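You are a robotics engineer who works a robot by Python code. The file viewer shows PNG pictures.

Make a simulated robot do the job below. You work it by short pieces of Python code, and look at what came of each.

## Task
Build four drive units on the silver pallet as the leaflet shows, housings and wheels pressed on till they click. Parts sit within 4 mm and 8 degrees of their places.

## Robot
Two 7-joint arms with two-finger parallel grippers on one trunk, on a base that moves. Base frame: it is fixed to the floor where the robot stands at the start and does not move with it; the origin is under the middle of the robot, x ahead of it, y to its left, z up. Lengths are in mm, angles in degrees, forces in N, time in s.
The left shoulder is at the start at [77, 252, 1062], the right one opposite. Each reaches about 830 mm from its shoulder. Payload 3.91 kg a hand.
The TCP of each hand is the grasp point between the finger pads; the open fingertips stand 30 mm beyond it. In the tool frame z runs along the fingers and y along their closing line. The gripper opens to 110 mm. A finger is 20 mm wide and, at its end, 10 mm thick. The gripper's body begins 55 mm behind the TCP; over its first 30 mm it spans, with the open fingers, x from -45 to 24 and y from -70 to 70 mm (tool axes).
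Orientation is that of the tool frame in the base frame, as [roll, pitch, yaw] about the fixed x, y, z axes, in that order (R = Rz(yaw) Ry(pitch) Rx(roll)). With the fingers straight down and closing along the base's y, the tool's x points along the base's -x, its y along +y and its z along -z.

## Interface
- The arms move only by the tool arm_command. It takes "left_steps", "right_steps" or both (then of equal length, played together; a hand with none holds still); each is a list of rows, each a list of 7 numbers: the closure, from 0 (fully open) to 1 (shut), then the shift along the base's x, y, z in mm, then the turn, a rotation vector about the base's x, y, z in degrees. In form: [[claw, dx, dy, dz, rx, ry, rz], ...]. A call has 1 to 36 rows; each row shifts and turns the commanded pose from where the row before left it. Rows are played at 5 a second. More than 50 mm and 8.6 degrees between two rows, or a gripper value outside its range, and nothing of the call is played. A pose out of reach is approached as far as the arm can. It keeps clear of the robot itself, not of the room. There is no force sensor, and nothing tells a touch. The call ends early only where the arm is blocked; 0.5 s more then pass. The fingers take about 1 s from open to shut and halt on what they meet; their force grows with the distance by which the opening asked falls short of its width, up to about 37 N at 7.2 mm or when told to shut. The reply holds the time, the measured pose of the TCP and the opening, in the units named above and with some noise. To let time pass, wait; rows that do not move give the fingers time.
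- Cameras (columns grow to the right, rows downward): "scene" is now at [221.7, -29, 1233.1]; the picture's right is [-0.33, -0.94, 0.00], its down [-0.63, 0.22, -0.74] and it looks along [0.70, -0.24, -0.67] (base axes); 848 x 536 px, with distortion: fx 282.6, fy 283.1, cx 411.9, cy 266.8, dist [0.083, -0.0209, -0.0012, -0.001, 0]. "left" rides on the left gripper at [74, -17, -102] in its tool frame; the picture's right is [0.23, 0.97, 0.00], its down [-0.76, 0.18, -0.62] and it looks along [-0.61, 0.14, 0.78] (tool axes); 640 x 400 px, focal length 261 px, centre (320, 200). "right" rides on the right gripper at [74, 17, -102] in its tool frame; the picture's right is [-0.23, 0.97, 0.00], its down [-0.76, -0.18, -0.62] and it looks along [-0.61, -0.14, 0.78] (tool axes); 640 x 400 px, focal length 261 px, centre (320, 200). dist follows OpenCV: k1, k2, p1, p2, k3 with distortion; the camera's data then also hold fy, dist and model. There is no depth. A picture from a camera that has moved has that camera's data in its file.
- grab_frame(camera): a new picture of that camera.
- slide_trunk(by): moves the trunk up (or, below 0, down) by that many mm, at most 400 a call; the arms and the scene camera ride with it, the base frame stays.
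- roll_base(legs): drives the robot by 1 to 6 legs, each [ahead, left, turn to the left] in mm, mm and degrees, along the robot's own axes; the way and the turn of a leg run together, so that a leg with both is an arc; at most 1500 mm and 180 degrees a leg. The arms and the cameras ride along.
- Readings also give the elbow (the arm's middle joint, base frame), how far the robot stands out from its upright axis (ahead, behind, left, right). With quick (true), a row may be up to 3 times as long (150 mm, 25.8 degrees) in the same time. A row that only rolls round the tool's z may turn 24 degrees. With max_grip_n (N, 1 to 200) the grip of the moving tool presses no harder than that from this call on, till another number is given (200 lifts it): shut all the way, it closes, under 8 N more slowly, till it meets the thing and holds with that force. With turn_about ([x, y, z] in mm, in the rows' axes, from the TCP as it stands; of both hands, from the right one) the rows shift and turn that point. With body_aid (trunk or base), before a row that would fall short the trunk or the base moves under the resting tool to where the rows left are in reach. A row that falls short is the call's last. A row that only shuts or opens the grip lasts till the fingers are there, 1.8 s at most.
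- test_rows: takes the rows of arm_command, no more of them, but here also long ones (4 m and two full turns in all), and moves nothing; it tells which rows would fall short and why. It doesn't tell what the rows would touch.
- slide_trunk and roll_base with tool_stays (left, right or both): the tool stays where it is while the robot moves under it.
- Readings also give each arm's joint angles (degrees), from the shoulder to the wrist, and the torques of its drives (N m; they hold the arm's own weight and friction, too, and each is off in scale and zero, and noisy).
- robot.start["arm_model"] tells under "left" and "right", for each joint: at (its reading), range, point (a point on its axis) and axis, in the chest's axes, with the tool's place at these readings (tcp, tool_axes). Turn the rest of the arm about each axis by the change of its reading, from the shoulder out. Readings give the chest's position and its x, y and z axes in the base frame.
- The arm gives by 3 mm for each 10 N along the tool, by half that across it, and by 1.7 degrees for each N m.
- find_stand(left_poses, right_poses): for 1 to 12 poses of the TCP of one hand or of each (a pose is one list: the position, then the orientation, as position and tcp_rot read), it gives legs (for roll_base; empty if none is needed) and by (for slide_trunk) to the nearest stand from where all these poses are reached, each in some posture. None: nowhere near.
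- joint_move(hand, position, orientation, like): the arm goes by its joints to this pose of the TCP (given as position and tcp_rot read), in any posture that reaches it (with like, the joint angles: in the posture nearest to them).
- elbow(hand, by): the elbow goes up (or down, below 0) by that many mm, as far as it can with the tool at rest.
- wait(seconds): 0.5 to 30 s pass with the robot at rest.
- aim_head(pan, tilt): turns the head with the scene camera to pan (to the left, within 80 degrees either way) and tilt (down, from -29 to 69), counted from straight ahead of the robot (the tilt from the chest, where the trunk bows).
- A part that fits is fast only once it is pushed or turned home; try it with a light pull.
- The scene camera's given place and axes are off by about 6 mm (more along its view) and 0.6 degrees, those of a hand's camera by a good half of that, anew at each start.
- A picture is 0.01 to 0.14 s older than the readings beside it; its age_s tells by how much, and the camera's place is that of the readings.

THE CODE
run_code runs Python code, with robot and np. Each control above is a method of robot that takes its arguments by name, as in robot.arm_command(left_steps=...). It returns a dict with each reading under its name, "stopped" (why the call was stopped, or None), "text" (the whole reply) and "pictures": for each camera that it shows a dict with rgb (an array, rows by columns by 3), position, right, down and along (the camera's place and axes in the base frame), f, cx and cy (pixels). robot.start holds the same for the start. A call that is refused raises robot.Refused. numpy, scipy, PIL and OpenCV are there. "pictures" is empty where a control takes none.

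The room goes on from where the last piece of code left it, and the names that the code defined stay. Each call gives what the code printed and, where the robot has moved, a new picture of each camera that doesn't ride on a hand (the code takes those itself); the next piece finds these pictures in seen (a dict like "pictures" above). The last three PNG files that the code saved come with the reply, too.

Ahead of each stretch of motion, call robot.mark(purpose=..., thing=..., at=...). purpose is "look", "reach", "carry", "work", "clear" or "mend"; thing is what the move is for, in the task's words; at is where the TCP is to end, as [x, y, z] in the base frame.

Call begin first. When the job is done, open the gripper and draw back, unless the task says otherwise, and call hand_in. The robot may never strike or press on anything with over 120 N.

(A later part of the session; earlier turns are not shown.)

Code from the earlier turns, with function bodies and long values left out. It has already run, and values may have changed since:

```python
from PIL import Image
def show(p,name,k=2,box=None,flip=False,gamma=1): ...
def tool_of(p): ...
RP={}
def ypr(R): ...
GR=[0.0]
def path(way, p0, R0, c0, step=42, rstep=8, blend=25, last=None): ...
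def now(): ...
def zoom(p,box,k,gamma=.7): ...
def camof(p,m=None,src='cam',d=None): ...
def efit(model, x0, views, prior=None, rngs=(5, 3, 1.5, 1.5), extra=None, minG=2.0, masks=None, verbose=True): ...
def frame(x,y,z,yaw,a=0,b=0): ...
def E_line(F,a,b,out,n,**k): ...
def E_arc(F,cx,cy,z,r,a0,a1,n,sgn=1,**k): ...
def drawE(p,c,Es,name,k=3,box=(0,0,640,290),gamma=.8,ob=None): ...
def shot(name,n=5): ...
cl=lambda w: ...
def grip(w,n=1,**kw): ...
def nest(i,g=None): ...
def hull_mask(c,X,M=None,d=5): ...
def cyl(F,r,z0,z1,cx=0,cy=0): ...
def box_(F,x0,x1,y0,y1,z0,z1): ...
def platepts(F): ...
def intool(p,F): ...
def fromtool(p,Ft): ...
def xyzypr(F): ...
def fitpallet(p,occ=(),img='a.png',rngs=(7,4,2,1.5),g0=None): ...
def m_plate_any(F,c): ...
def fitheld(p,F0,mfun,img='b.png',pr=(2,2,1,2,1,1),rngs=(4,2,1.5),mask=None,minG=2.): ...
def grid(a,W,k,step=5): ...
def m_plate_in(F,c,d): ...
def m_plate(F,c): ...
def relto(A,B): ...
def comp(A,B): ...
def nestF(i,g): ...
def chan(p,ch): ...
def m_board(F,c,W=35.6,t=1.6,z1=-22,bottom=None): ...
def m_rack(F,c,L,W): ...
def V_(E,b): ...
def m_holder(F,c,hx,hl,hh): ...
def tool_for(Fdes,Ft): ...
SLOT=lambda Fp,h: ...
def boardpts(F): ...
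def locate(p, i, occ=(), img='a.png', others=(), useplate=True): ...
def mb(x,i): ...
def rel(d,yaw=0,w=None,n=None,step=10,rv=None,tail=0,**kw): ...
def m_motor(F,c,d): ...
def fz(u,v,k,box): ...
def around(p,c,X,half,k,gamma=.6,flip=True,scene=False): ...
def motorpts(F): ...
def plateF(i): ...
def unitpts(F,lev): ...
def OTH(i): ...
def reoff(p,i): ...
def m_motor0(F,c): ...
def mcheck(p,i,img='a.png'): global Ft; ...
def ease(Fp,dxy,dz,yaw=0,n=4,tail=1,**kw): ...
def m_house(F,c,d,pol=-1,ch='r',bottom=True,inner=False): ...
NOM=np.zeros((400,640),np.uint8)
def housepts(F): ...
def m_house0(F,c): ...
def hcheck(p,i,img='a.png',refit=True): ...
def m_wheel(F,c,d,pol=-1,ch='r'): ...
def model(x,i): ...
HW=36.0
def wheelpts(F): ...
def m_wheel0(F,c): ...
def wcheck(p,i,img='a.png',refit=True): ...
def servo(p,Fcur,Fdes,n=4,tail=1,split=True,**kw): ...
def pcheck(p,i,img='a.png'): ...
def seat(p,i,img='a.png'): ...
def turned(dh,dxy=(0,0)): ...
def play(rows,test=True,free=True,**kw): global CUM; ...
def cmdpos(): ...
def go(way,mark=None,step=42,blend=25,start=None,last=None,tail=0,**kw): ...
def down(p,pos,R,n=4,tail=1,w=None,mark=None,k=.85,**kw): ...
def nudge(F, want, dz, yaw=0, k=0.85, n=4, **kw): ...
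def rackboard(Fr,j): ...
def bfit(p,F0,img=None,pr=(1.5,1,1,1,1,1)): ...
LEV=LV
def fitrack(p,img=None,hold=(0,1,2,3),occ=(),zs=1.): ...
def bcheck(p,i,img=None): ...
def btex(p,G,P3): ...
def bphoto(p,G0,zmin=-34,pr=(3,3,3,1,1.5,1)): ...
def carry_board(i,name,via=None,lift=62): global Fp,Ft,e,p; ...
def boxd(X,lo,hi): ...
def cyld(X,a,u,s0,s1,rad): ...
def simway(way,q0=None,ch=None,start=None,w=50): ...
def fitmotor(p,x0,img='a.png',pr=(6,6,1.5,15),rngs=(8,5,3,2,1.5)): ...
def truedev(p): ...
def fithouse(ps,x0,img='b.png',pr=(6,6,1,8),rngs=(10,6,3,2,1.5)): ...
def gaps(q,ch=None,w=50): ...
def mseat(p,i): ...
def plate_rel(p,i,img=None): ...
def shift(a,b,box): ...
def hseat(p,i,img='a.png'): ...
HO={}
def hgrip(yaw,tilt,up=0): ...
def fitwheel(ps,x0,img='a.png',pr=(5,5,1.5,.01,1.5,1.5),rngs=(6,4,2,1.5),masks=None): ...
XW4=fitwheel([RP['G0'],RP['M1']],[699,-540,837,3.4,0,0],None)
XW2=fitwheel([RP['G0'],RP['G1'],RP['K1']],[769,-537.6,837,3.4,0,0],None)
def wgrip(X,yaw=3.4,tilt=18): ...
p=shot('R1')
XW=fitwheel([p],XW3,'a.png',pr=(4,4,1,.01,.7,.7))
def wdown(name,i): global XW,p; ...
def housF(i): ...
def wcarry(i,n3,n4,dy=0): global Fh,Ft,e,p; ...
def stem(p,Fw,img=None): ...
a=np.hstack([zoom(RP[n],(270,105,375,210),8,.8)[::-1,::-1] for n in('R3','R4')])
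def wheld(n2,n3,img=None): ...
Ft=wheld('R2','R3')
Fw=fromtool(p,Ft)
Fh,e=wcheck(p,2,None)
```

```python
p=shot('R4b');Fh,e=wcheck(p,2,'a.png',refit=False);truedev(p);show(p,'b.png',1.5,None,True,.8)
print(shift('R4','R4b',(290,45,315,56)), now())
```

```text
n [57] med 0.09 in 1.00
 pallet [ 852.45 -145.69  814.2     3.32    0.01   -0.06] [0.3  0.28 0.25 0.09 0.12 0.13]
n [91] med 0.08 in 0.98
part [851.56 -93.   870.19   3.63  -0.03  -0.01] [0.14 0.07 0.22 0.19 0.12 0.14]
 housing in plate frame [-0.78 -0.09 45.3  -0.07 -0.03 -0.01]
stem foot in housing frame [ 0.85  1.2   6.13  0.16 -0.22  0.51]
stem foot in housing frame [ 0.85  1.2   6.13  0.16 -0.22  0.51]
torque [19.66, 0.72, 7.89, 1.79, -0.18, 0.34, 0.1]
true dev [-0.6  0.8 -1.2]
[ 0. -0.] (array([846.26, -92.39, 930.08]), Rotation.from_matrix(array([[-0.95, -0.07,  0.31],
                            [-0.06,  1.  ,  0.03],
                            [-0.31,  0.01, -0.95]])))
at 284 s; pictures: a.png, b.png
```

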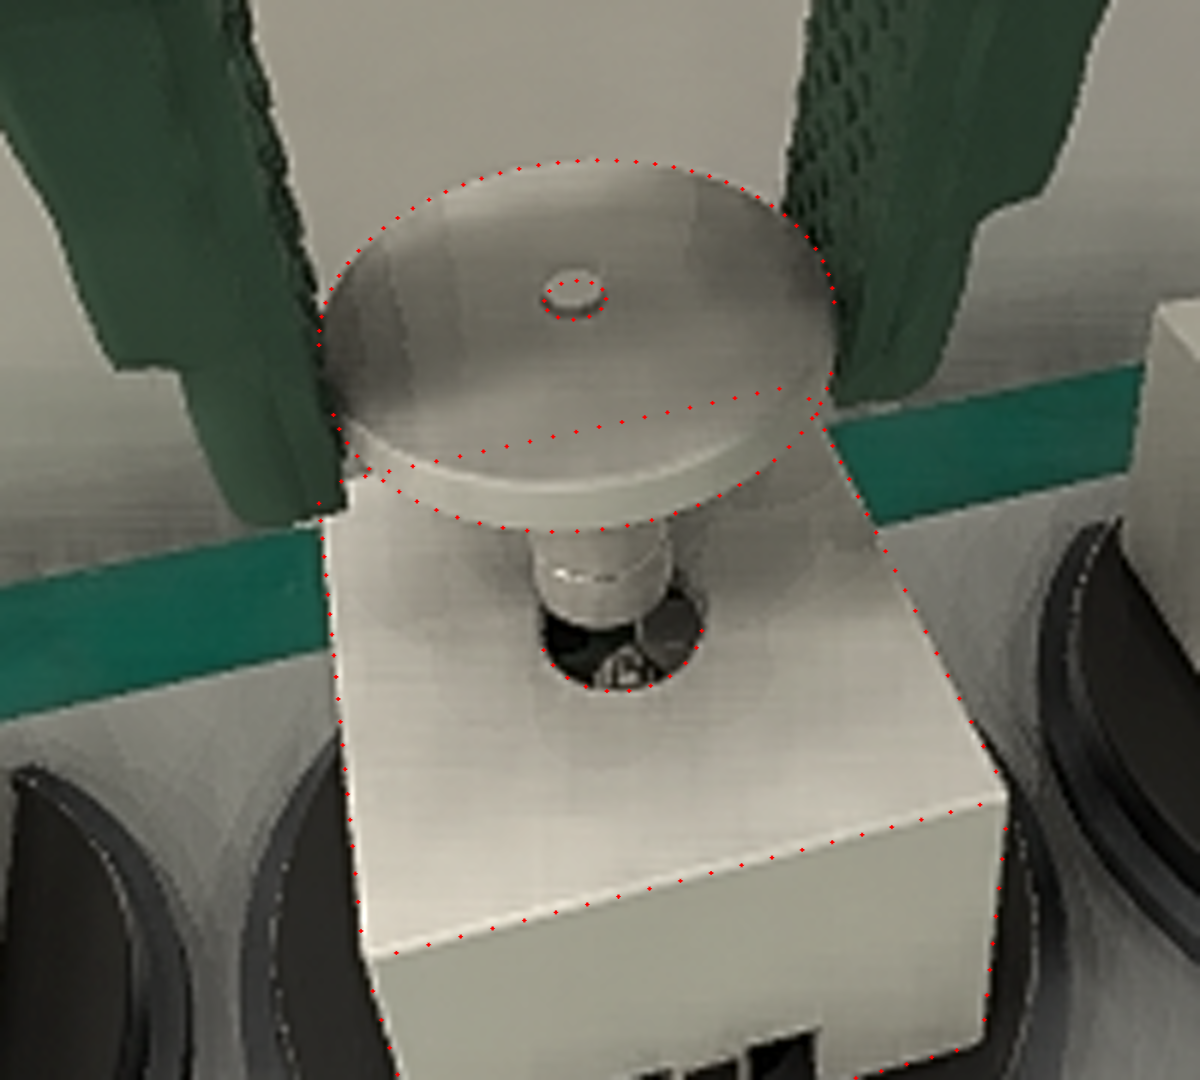

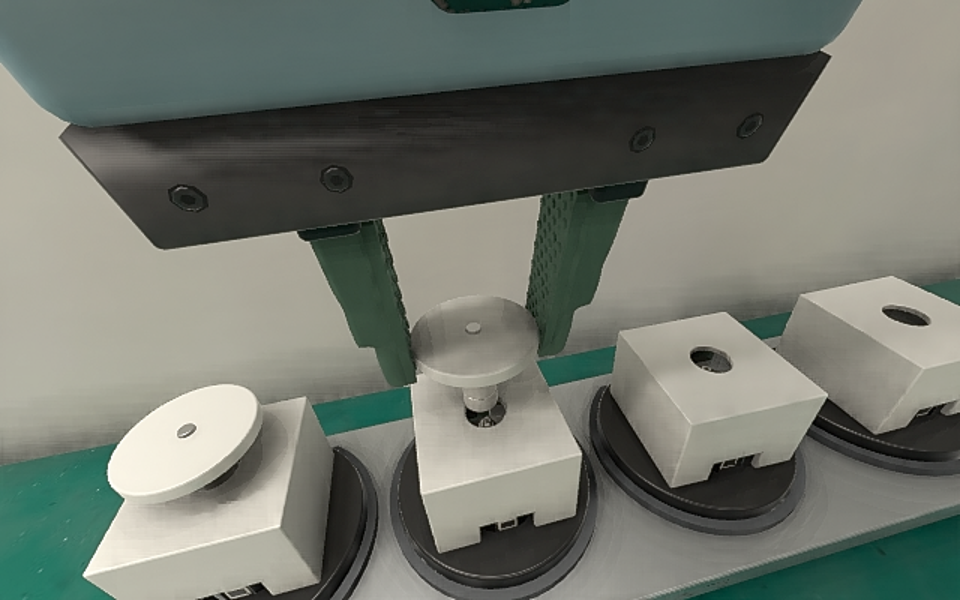

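```python
robot.mark(purpose='carry',thing='wheel for unit 2',at=[845.3,-93.5,921])
r=ease(Fh,[-1.1,-.8],-9.5,n=5)
p=shot('R5');Fh,e=wcheck(p,2,'a.png',refit=False);truedev(p)
```

```text
t 285.5 tcp [844.4 -95.5 920.8] ypr [ 3.5 18.   0.7] w 44.6 elbow [629.5, -365.3, 1150.6] q [77.0, 25.0, -84.0, 78.0, 56.0, -74.0, 64.0] leaf (213, 144)  
   dev [1.2 0.3 0.1]
n [55] med 0.11 in 1.00
 pallet [ 853.22 -146.65  814.08    3.42    0.04   -0.07] [0.25 0.26 0.23 0.08 0.11 0.13]
n [74] med 0.09 in 0.99
part [852.17 -94.02 870.01   3.81  -0.06  -0.02] [0.14 0.08 0.22 0.22 0.13 0.14]
 housing in plate frame [-0.85 -0.14 45.22  0.01 -0.06 -0.02]
stem foot in housing frame [ 0.02 -0.05 -2.31  0.11 -0.16  0.45]
stem foot in housing frame [ 0.02 -0.05 -2.31  0.11 -0.16  0.45]
torque [20.37, 0.78, 7.92, 1.61, -0.1, 0.19, 0.08]
true dev [-0.6  0.1 -0.3]
at 286 s; pictures: scene, a.png
```

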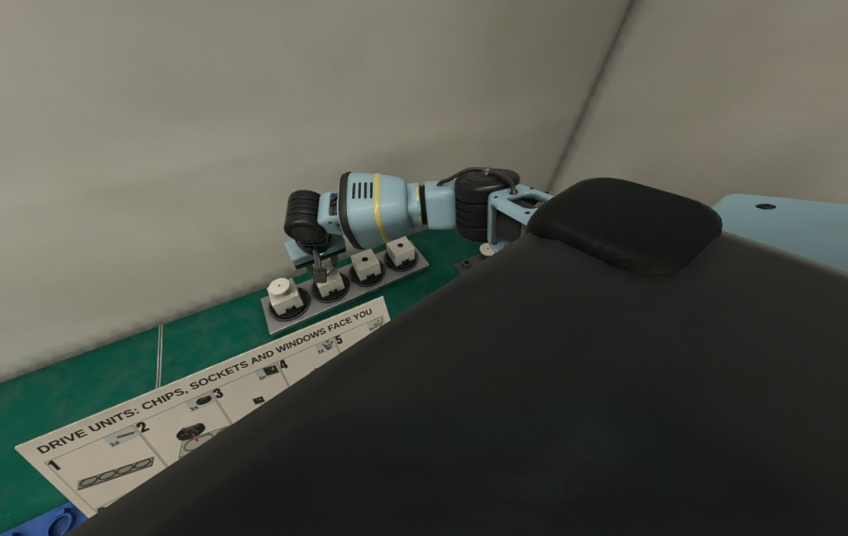

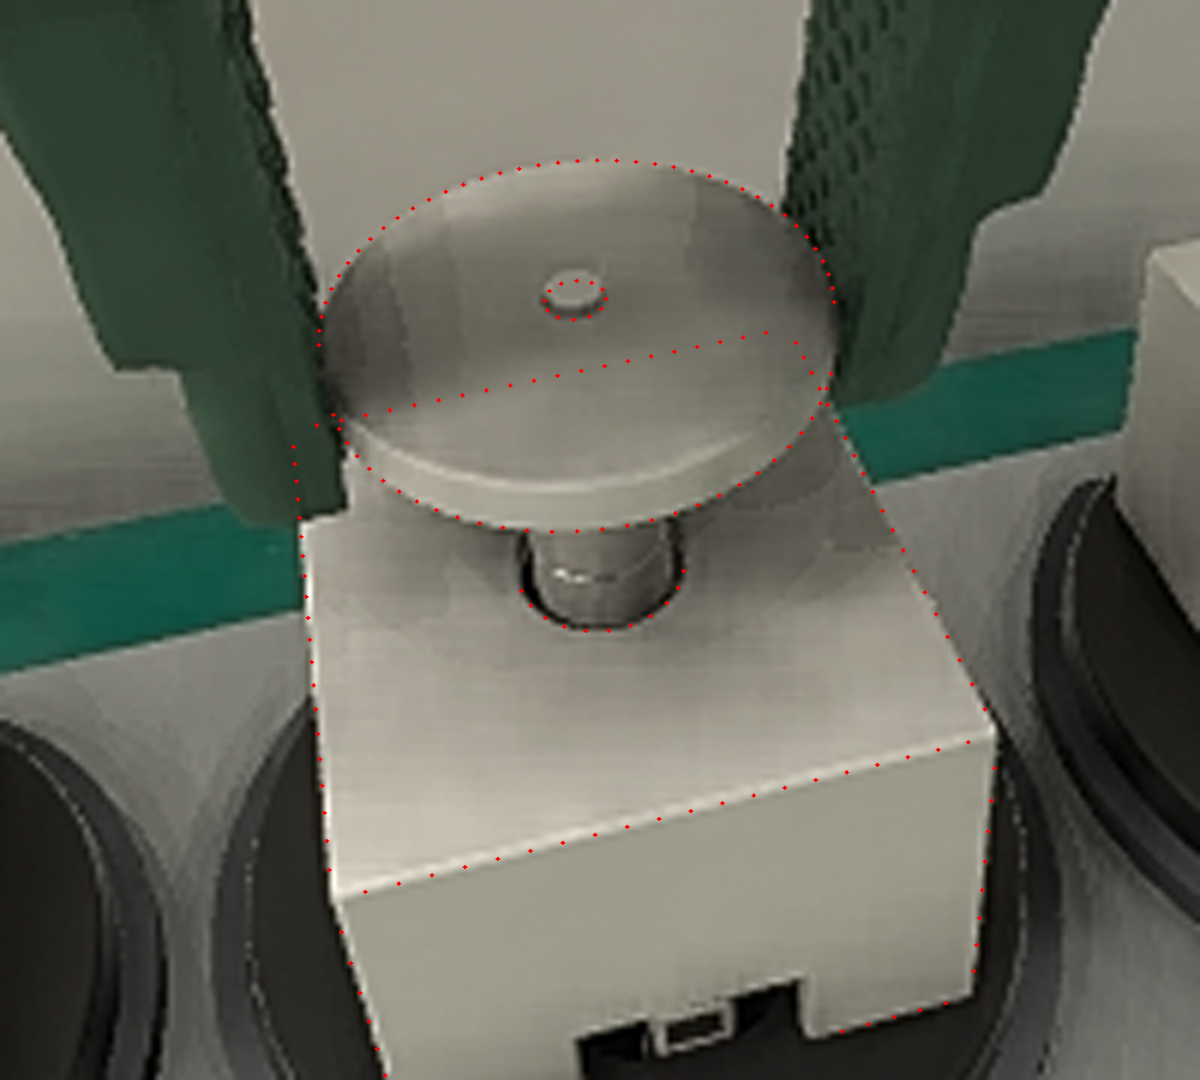

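```python
robot.mark(purpose='work',thing='wheel for unit 2',at=[845.3,-94.5,907])
r=rel([0,0,-14],n=5,tail=1,free=False)
p=shot('R6');Fh,e=wcheck(p,2,'a.png',refit=False);truedev(p)
print(shift('R5','R6',(296,130,350,190)))
```

```text
t 287.0 tcp [844.8 -96.9 911.5] ypr [ 3.5 18.   0.8] w 44.6 elbow [627.5, -362.6, 1143.5] q [76.0, 25.0, -84.0, 77.0, 56.0, -73.0, 64.0] leaf (209, 140)  
   dev [0.5 0.7 2.8]
n [61] med 0.09 in 1.00
 pallet [ 852.63 -145.85  813.53    3.39    0.02   -0.09] [0.21 0.22 0.21 0.08 0.1  0.12]
n [66] med 0.09 in 1.00
part [851.58 -93.21 869.34   3.76  -0.08  -0.02] [0.15 0.09 0.21 0.24 0.13 0.14]
 housing in plate frame [-0.88 -0.13 45.1  -0.   -0.08 -0.02]
stem foot in housing frame [ -0.16  -0.39 -12.9    0.15  -0.17   0.57]
stem foot in housing frame [ -0.16  -0.39 -12.9    0.15  -0.17   0.57]
torque [18.63, 0.1, 7.14, 1.16, -0.13, 0.15, 0.06]
true dev [-0.8 -0.4  3. ]
[-0.01  0.11]
at 287 s; pictures: scene, a.png
```

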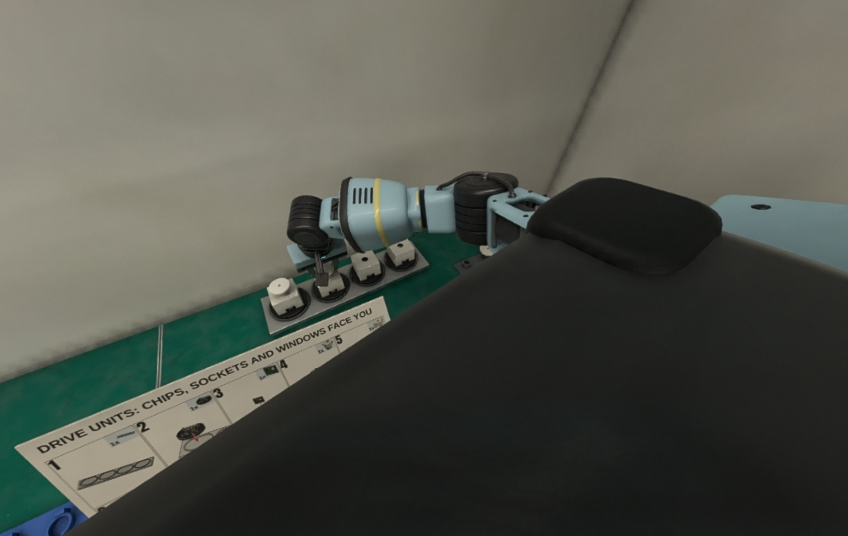

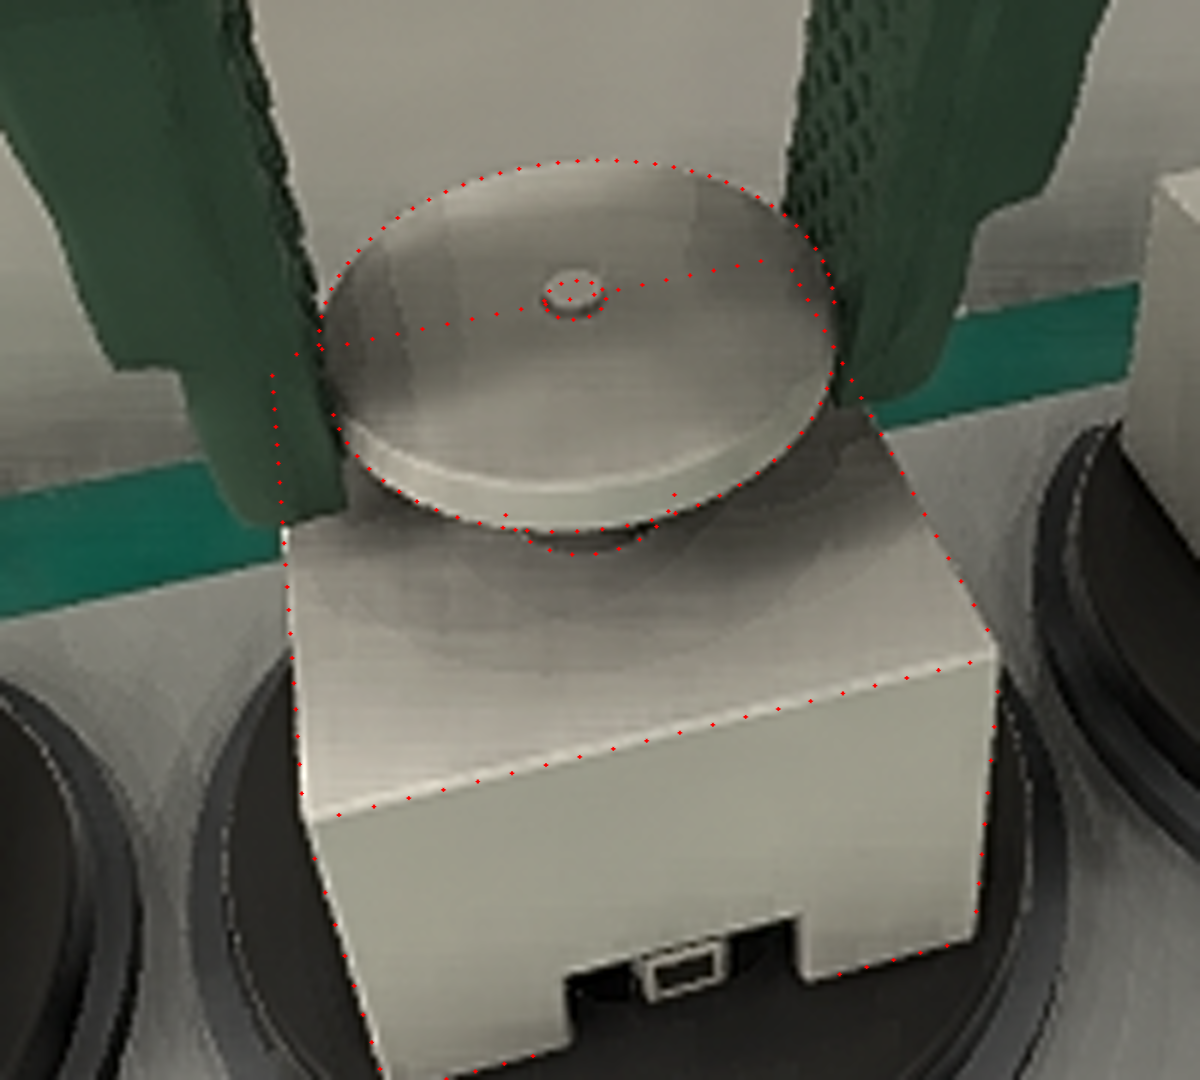

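```python
robot.mark(purpose='work',thing='wheel for unit 2',at=[845.3,-94.5,907])
r=rel([0,0,-11.5],n=4,tail=2,free=False)
p=shot('R7');Fh,e=wcheck(p,2,'a.png',refit=False);truedev(p)
print(shift('R5','R7',(296,130,350,190)))
```

```text
t 288.4 tcp [844.5 -95.9 909.9] ypr [ 3.6 18.5  0.6] w 44.6 elbow [628.3, -358.9, 1143.8] q [76.0, 24.0, -84.0, 77.0, 55.0, -73.0, 64.0] leaf (208, 137)  
   dev [ 0.9  1.1 13.7]
n [59] med 0.07 in 1.00
 pallet [ 852.97 -146.03  814.41    3.21    0.03   -0.08] [0.21 0.23 0.2  0.08 0.11 0.12]
n [66] med 0.11 in 1.00
part [852.07 -93.3  870.11   3.61  -0.12  -0.01] [0.15 0.1  0.21 0.25 0.13 0.14]
 housing in plate frame [-0.89 -0.04 44.99  0.03 -0.12 -0.01]
stem foot in housing frame [  0.39   0.04 -14.21   0.07  -0.78   0.44]
stem foot in housing frame [  0.39   0.04 -14.21   0.07  -0.78   0.44]
torque [6.48, -0.18, -0.04, -0.32, 1.24, 0.07, 0.09]
true dev [-0.7  0.3 13. ]
[0.23 0.45]
at 288 s; pictures: scene, a.png
```

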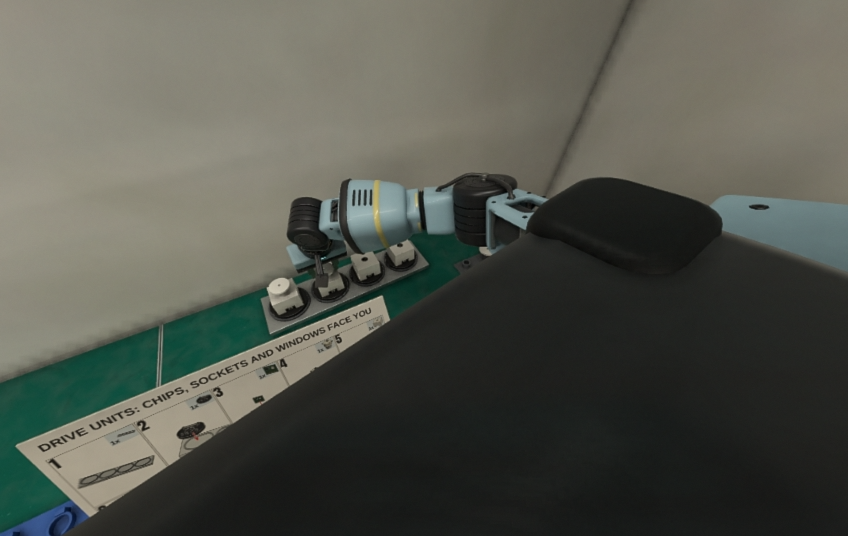

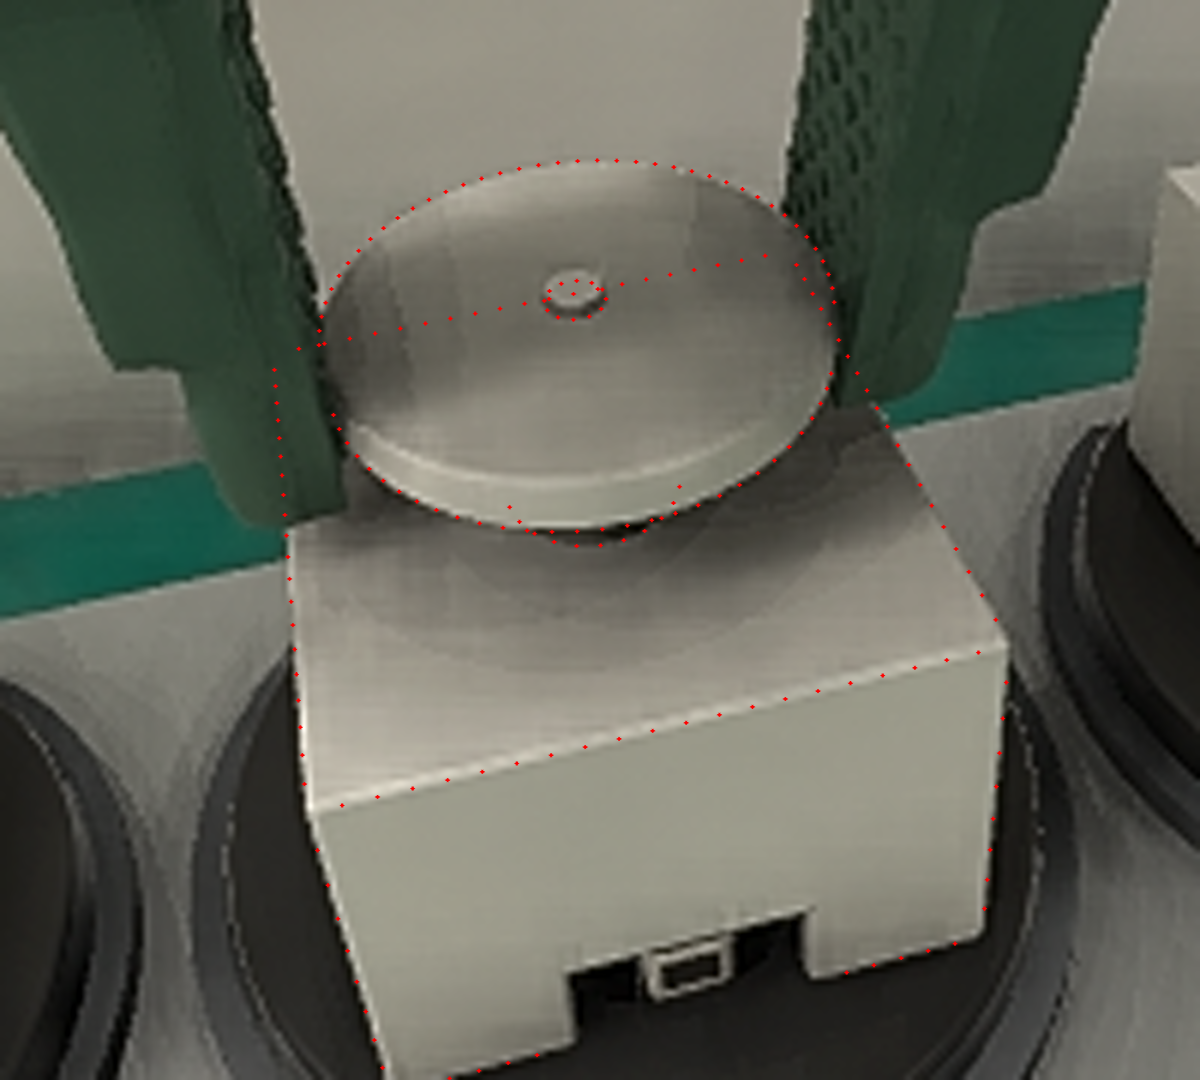

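```python
robot.mark(purpose='work',thing='wheel for unit 2',at=[845.3,-94.5,913])
r=rel([0,0,16.5],n=4,tail=1,free=False)
p=shot('R8');Fh,e=wcheck(p,2,None,refit=False);truedev(p)
print('wheel',shift('R6','R8',(296,130,350,190)),'socket',shift('R6','R8',(298,62,316,74)),'housing edge',shift('R6','R8',(255,90,300,125)))
a=np.hstack([zoom(RP[n],(270,45,345,105),7)[::-1,::-1] for n in('R6','R8')]);Image.fromarray(a).save('a.png')
```

```text
t 289.8 tcp [843.5 -94.8 912.4] ypr [ 3.7 18.1  0.4] w 44.6 elbow [628.8, -360.1, 1145.5] q [77.0, 25.0, -85.0, 77.0, 56.0, -73.0, 64.0] leaf (211, 141)  
   dev [0.3 1.7 1.5]
n [60] med 0.11 in 0.98
 pallet [ 852.55 -145.61  814.58    3.32    0.01   -0.11] [0.22 0.25 0.22 0.08 0.11 0.12]
n [67] med 0.07 in 1.00
part [851.77 -92.77 870.77   3.78   0.06   0.01] [0.15 0.09 0.22 0.23 0.13 0.14]
 housing in plate frame [-0.66  0.04 45.49  0.08  0.06  0.01]
stem foot in housing frame [ -0.43   0.04 -10.66   0.06  -0.38   0.35]
stem foot in housing frame [ -0.43   0.04 -10.66   0.06  -0.38   0.35]
torque [20.17, -0.15, 7.91, 1.43, 0.0, 0.08, 0.03]
true dev [-0.9  0.4  0.6]
wheel [0.21 0.19] socket [-0.78  0.81] housing edge [-0.24 -1.76]
at 290 s; pictures: scene, a.png
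```

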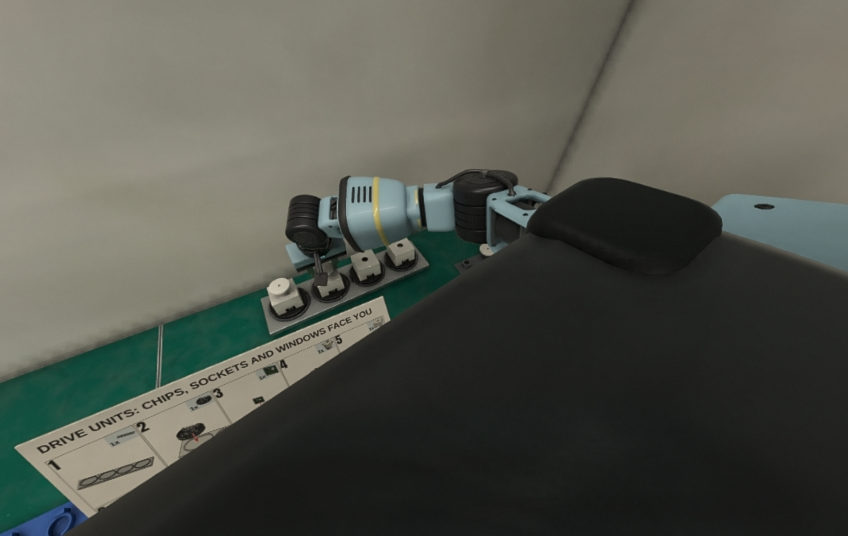

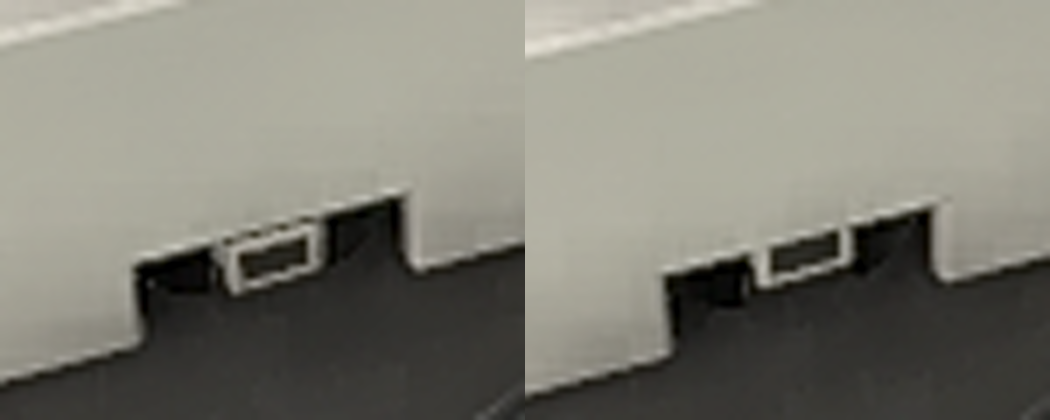

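```python
robot.mark(purpose='work',thing='wheel for unit 2',at=[845.3,-94.5,909])
r=rel([0.3,0,-5.5],n=2,tail=1,free=False)
p=shot('R9');Fh,e=wcheck(p,2,None,refit=False);truedev(p)
print('wheel',shift('R6','R9',(296,130,350,190)),'socket',shift('R6','R9',(298,62,316,74)),'housing edge',shift('R6','R9',(255,90,300,125)))
a=np.hstack([zoom(RP[n],(270,45,345,105),7)[::-1,::-1] for n in('R6','R9')]);Image.fromarray(a).save('a.png')
print(XW4,XW2,XW)
```

```text
t 290.7 tcp [845.3 -96.6 909.2] ypr [ 3.7 18.2  0.5] w 44.6 elbow [628.0, -365.2, 1145.9] q [76.0, 25.0, -85.0, 77.0, 56.0, -72.0, 64.0] leaf (211, 140)  
   dev [-0.6 -0.3  1.6]
n [59] med 0.11 in 1.00
 pallet [ 852.07 -146.73  812.74    3.39   -0.01   -0.1 ] [0.22 0.21 0.22 0.08 0.1  0.13]
n [65] med 0.09 in 1.00
part [851.03 -94.17 868.57   4.33  -0.08  -0.  ] [0.15 0.09 0.21 0.25 0.13 0.14]
 housing in plate frame [-0.89 -0.21 45.13  0.56 -0.08 -0.  ]
stem foot in housing frame [ -0.23  -0.43 -13.9   -0.43  -0.34   0.5 ]
stem foot in housing frame [ -0.23  -0.43 -13.9   -0.43  -0.34   0.5 ]
torque [17.33, 0.82, 6.55, 0.85, 0.04, -0.17, 0.02]
true dev [-1.3 -0.5  2.5]
wheel [0.2  0.21] socket [-0.69  0.97] housing edge [-0.25  1.87]
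[ 699.05 -542.51  835.62    3.4    -0.33   -0.03] [ 768.93 -539.09  835.64    3.4     0.37    0.17] [ 697.86 -471.67  836.21    3.4    -0.01    0.11]
at 291 s; pictures: scene, a.png
```

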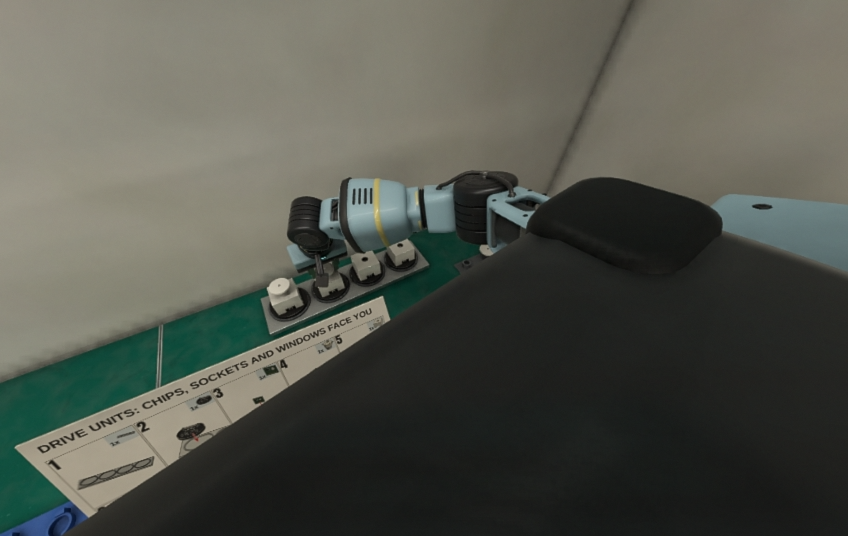

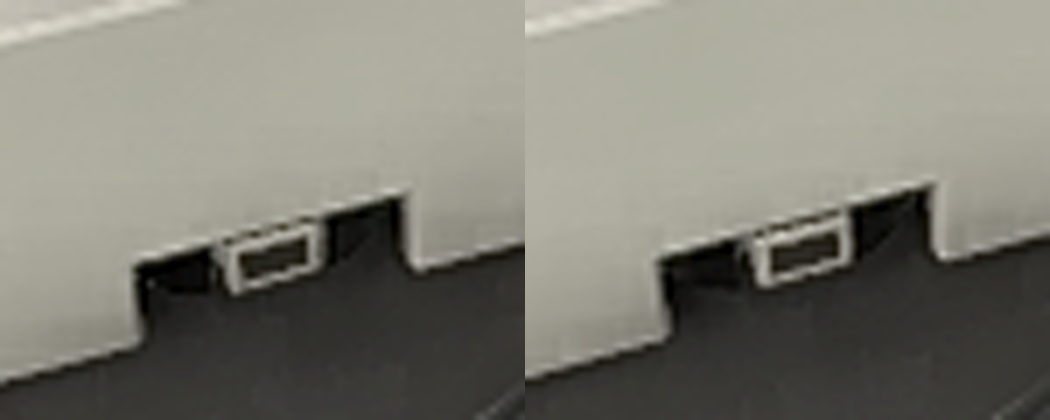

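```python
LEV[2]=4
def wnext(X,i,name):
    global p,XW
    t0=cmdpos();R0=now()[1]
    robot.mark(purpose='clear',thing='wheel of unit %d'%(i-1),at=[float(t0[0]),float(t0[1]),950.])
    r=play([[cl(57),0,0,0,0,0,0]],test=False)
    tg,Rg=wgrip(X)
    way=[(np.r_[t0[:2]+[-3,0],955],R0,cl(57)),(np.r_[t0[:2]+[-60,-60],957],Rg,cl(56)),(tg+[8,25,62],Rg,cl(56)),(tg+[0,0,27],Rg,cl(56))]
    r=go(way,mark=('reach','wheel for unit %d'%i),blend=16,last=.3,tail=1)
    p=shot(name);XW=fitwheel([p],X,'a.png',pr=(4,4,1.5,.01,1,1));show(p,'b.png',1.5,None,True,.8);truedev(p)
```

```text
at 291 s; pictures: none, as the robot has not moved
```

```python
tg,Rg=wgrip(XW4);t0=cmdpos()
simway([(np.r_[t0[:2],955],None),(np.r_[t0[:2]+[-60,-60],957],Rg),(tg+[8,25,62],Rg),(tg+[0,0,27],Rg),(tg,Rg)],w=57)
wnext(XW4,3,'S1')
```

```text
[845.21 -94.98 955.  ] q [ 80  26 -84  81  58 -77  65] err 0 marg 38 elb [ 635. -368. 1166.] {}
[ 785.21 -154.98  957.  ] q [ 78  39 -84 102  56 -80  72] err 0 marg 35 elb [ 612. -444. 1167.] {'cam': 56}
[ 700.26 -517.91  916.14] q [ 66  92 -89 110  68 -46  35] err 0 marg 28 elb [ 399. -635. 1250.] {'cam': 48}
[ 692.26 -542.91  881.14] q [ 63  92 -92 105  69 -38  32] err 0 marg 34 elb [ 402. -635. 1245.] {}
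[ 692.26 -542.91  854.14] q [ 61  89 -94 102  66 -35  34] err 0 marg 39 elb [ 413. -631. 1234.] {}
t 291.4 tcp [844.  -96.9 908.3] ypr [ 3.7 18.   0.3] w 56.4 elbow [628.0, -365.2, 1145.9] q [76.0, 25.0, -85.0, 77.0, 56.0, -73.0, 64.0] leaf (210, 140)  
   dev [0.1 0.6 2.1]
t 294.7 tcp [ 690.6 -544.5  884.3] ypr [ 3.3 17.9 -0. ] w 56.4 elbow [397.5, -634.5, 1247.3] q [59.0, 92.0, -88.0, 105.0, 69.0, -38.0, 32.0] leaf (365, 383)  
   dev [-0.7  0.6  2. ]
n [82] med 0.08 in 0.98
wheel [ 699.98 -542.71  836.06    3.4     0.18   -0.07] [0.34 0.08 0.39 0.01 0.41 0.42]
true dev [-1.3  0.5  3. ]
at 295 s; pictures: scene, a.png, b.png
```

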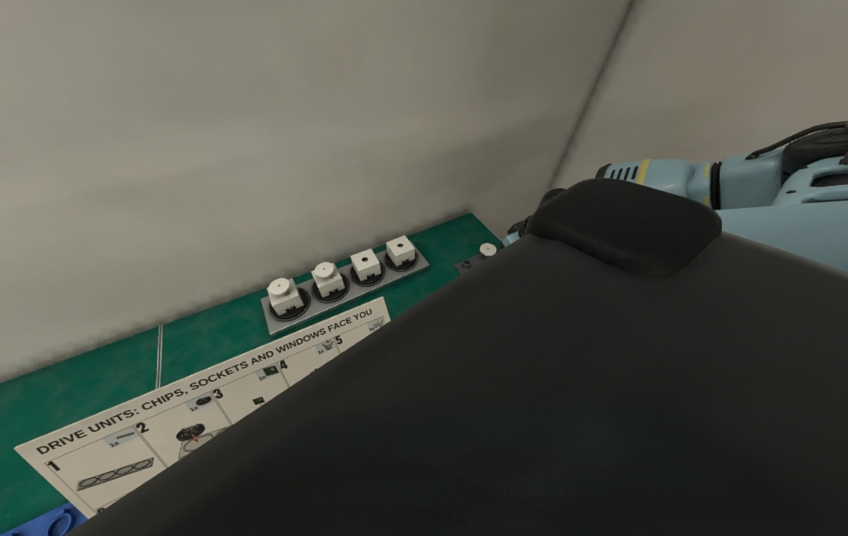

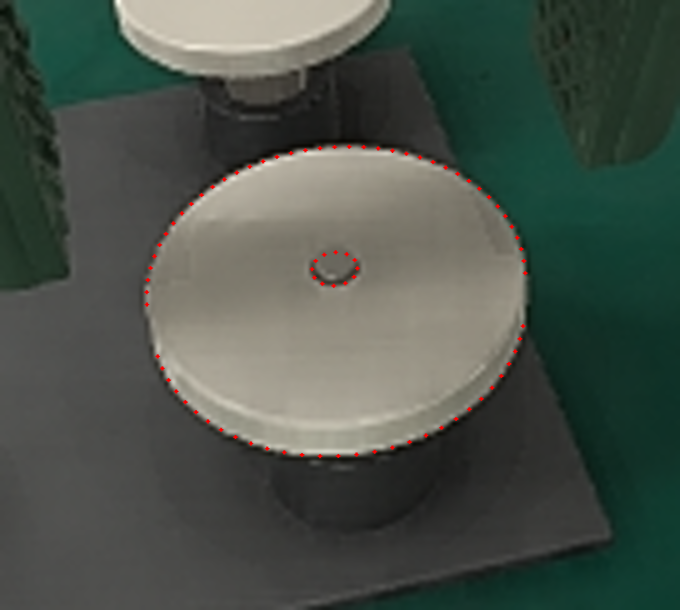

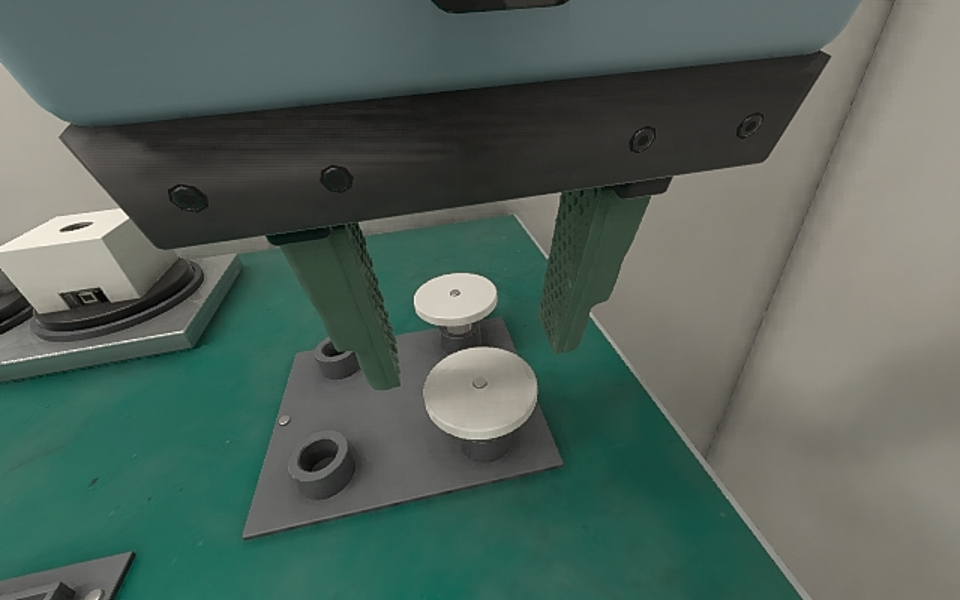

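```python
wdown('S2',3);truedev(p)
G=intool(RP['R2'],frame(697.86,-471.67,836.21,3.4,-0.01,0.11)) if 'R2' in RP else None
print('previous',xyzypr(G) if G else None,xyzypr(Ft))
```

```text
t 295.9 tcp [ 692.4 -544.2  855. ] ypr [ 3.3 17.9 -0.1] w 56.4 elbow [412.5, -631.5, 1231.0] q [57.0, 89.0, -89.0, 102.0, 66.0, -35.0, 34.0] leaf (365, 383)  
   dev [-0.7  1.1  1.6]
n [75] med 0.09 in 1.00
wheel [ 700.06 -541.81  837.43    3.4    -0.13   -0.02] [0.36 0.08 0.31 0.01 0.33 0.3 ]
[  -1.45   -0.2    19.41  179.99  -17.89 -179.89] rim centre in tool [-0.72 -0.2  21.69]
true dev [-1.4  0.9  2.5]
previous [ -0.14   0.26  18.71 179.99 -17.71 179.88] [ -0.17  -0.25  18.72 180.   -17.75 179.93]
at 296 s; pictures: scene, a.png
```

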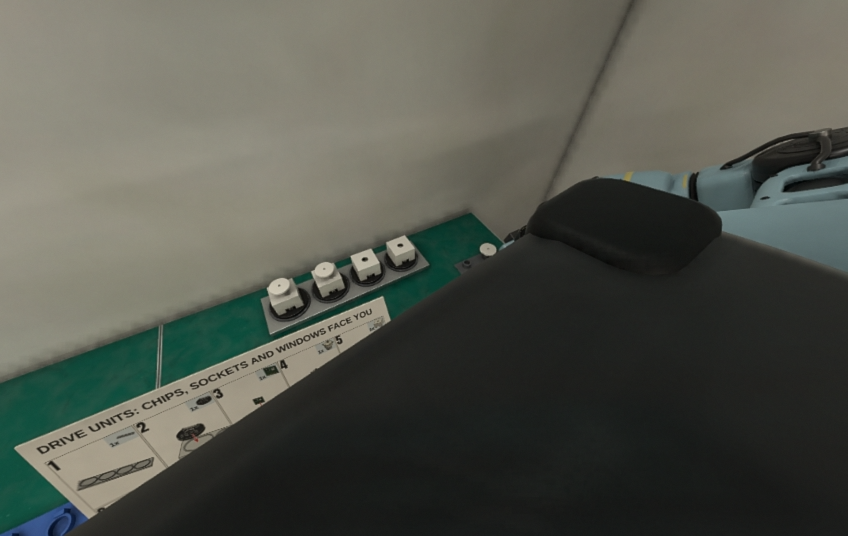

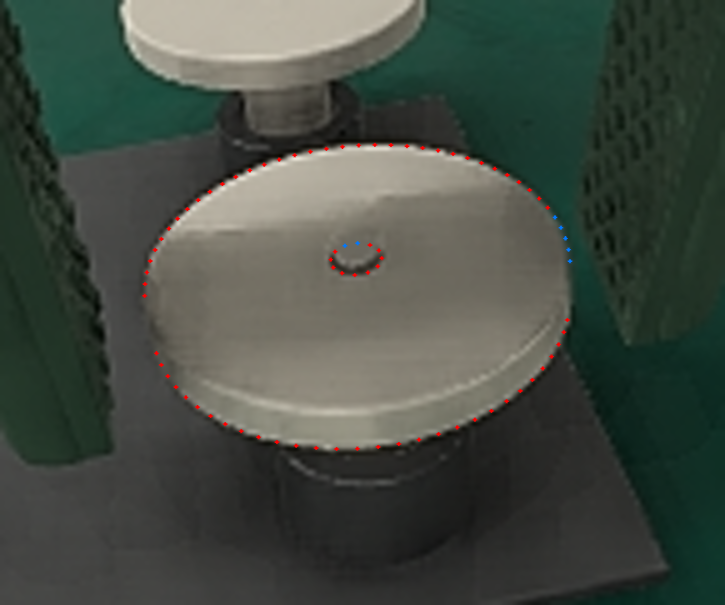

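```python
def wcarry(i,n2,n3,n4,dy=0,bias=(0,-.8)):
    global p,Ft,Fh,e
    r=play([[cl(53),0,dy,0,0,0,0],[cl(36),0,0,0,0,0,0]],test=False)
    p=shot(n3);Ft=wheld(n2,n3)
    if not(43<p['w']<46.5): print('odd width',p['w']);return
    t,R=tool_for(comp(housF(i),frame(*bias,HW+6,0)),Ft);print(t,ypr(R))
    t0,R0=tool_of(p);robot.mark(purpose='carry',thing='wheel for unit %d'%i,at=[float(v) for v in t])
    rows=[[GR[0],0,0,7,0,0,0],[GR[0],0,0,13,0,0,0]]+path([(t0+[0,0,72],R0,GR[0]),(t+[-45,-45,18],R,GR[0]),(t+[-3,-3,17],R,GR[0]),(t,R,GR[0])],cmdpos()+[0,0,20],R0,GR[0],blend=14,last=.15)+[[GR[0],0,0,0,0,0,0]]
    r=play(rows)
    p=shot(n4);print('in-hand shift',shift(n3,n4,(296,130,350,190)));Fh,e=wcheck(p,i,'a.png',refit=False);truedev(p)
wcarry(3,'S2','S3','S4',bias=(-.5,-1))
```

```text
t 296.9 tcp [ 692.9 -544.4  855.2] ypr [ 3.3 17.6  0.1] w 44.2 elbow [413.0, -634.0, 1235.2] q [57.0, 89.0, -89.0, 101.0, 67.0, -35.0, 34.0] leaf (365, 384)  
   dev [0.3 1.9 0.3]
n [57] med 0.06 in 0.98
wheel [ 700.51 -541.    836.01    3.34    0.09    0.15] [0.38 0.11 0.33 0.01 0.31 0.34]
in tool [  -0.99   -0.24   19.38  179.99  -17.88 -179.91]
[ 850.55 -199.4   930.38] [ 3.05 17.88 -0.09]
t 300.1 tcp [ 848.5 -202.8  931.9] ypr [ 2.9 18.  -0.1] w 44.2 elbow [607.6, -451.8, 1163.0] q [77.0, 40.0, -84.0, 87.0, 59.0, -72.0, 60.0] leaf (282, 190)  
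   dev [-0.7 -1.9 -0.1]
in-hand shift [-0.54 -0.03]
n [56] med 0.07 in 1.00
 pallet [ 852.39 -146.78  812.45    3.4    -0.04   -0.05] [0.36 0.27 0.25 0.09 0.11 0.13]
n [88] med 0.12 in 0.99
part [ 857.82 -198.68  868.47    1.87   -0.05   -0.01] [0.15 0.07 0.22 0.2  0.13 0.14]
 housing in plate frame [-1.35  0.47 45.32 -1.41 -0.05 -0.01]
stem foot in housing frame [-1.17 -2.79  7.7   1.02 -0.06 -0.09]
stem foot in housing frame [-1.17 -2.79  7.7   1.02 -0.06 -0.09]
torque [18.15, 2.1, 8.17, 1.4, -0.23, 0.37, 0.11]
true dev [-1.7 -2.   1.1]
at 300 s; pictures: scene, a.png
```

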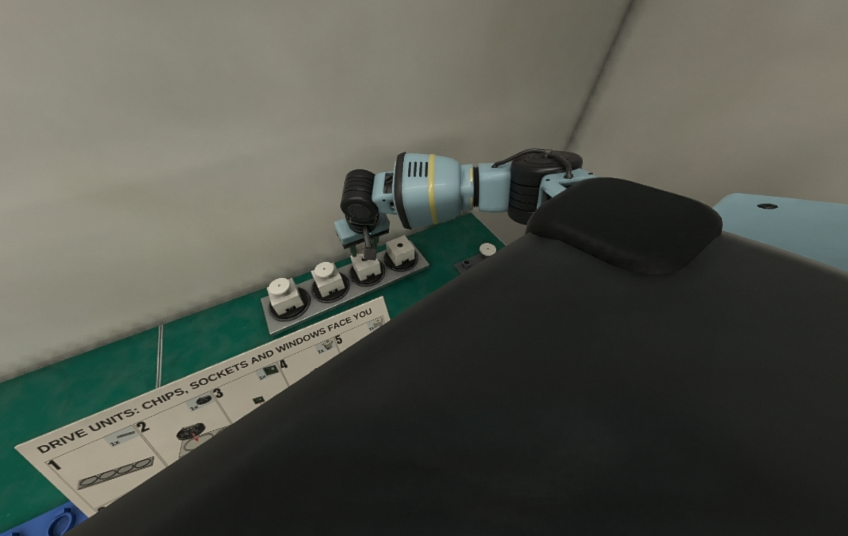

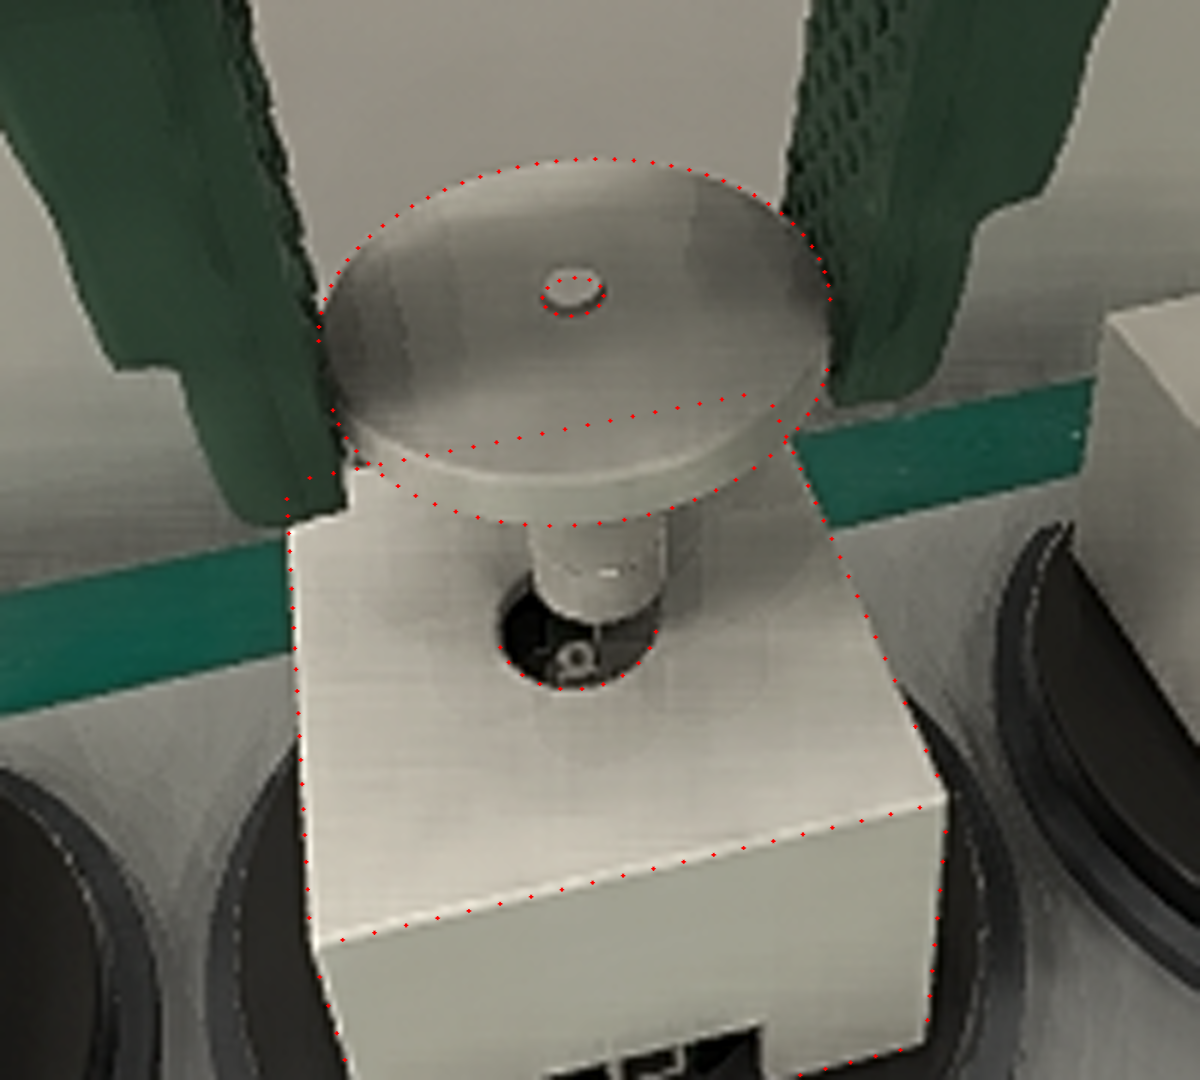

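```python
y=stem(p,fromtool(p,Ft),'a.png')
print(shift('R4','S4',(310,122,332,140)),shift('R4','S4',(296,130,350,190)))
```

```text
n [26] med 0.07 in 1.00
stem y,len,R [-0.02 35.16  6.83] [0.1  0.22 0.12]
[0.59 0.8 ] [0.49 0.76]
at 300 s; pictures: a.png
```

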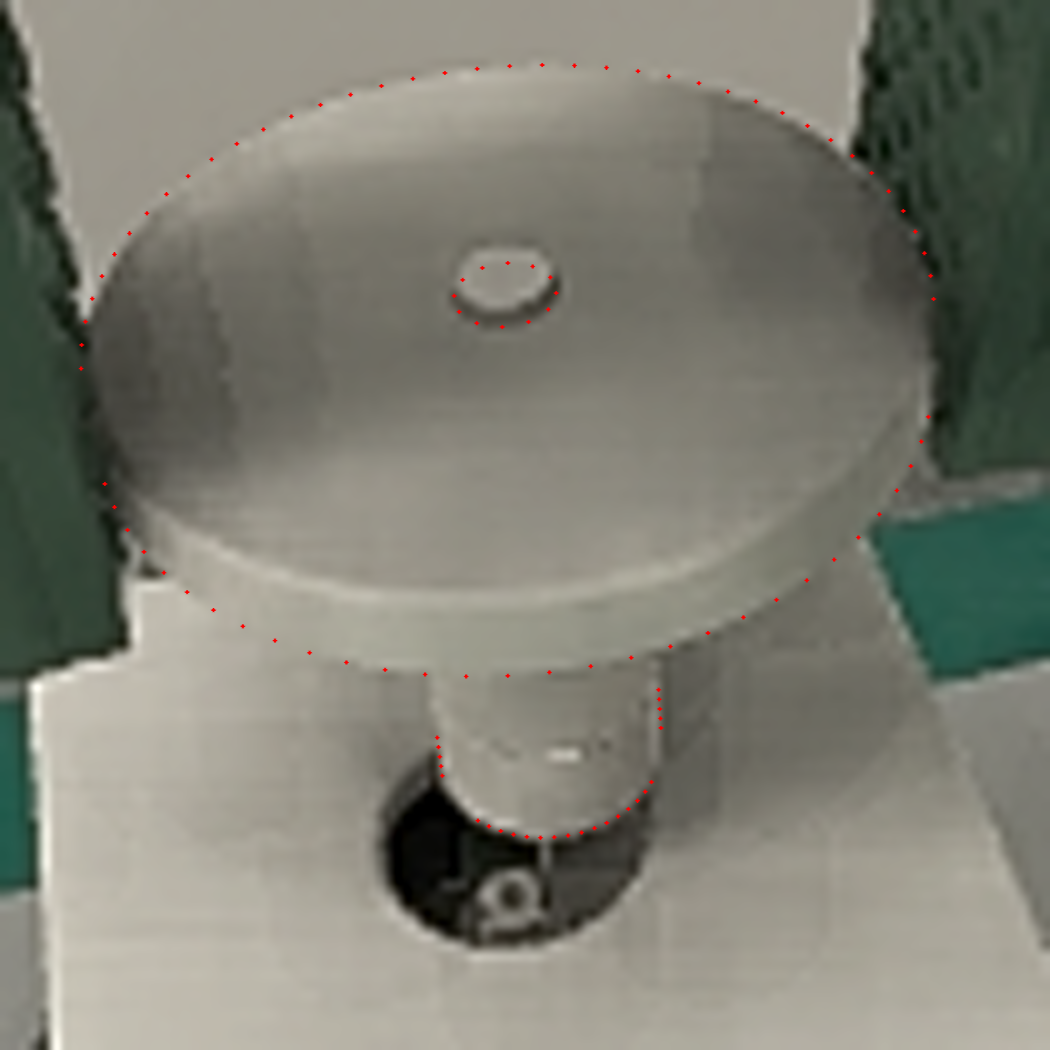

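```python
robot.mark(purpose='carry',thing='wheel for unit 3',at=[851,-198.5,925])
r=ease(Fh,[.5,1.7],-6,n=4)
p=shot('S5');Fh,e=wcheck(p,3,'a.png',refit=False);truedev(p)
```

```text
t 301.2 tcp [ 850.6 -199.9  925.8] ypr [ 2.9 18.  -0.1] w 44.2 elbow [610.8, -447.1, 1163.9] q [77.0, 40.0, -85.0, 86.0, 59.0, -71.0, 60.0] leaf (278, 187)  
   dev [-0.8  0.  -0.2]
n [62] med 0.07 in 1.00
 pallet [ 852.14 -145.92  813.91    3.44   -0.01   -0.06] [0.31 0.25 0.23 0.09 0.1  0.12]
n [74] med 0.10 in 0.99
part [ 857.62 -197.72  869.76    1.95   -0.07   -0.03] [0.15 0.08 0.23 0.22 0.13 0.14]
 housing in plate frame [-1.34  0.57 45.16 -1.38 -0.07 -0.03]
stem foot in housing frame [-0.56 -0.21  0.36  0.95 -0.   -0.14]
stem foot in housing frame [-0.56 -0.21  0.36  0.95 -0.   -0.14]
torque [18.68, 2.29, 8.11, 1.54, -0.24, 0.26, 0.11]
true dev [-1.5 -0.9 -0.4]
at 301 s; pictures: scene, a.png
```

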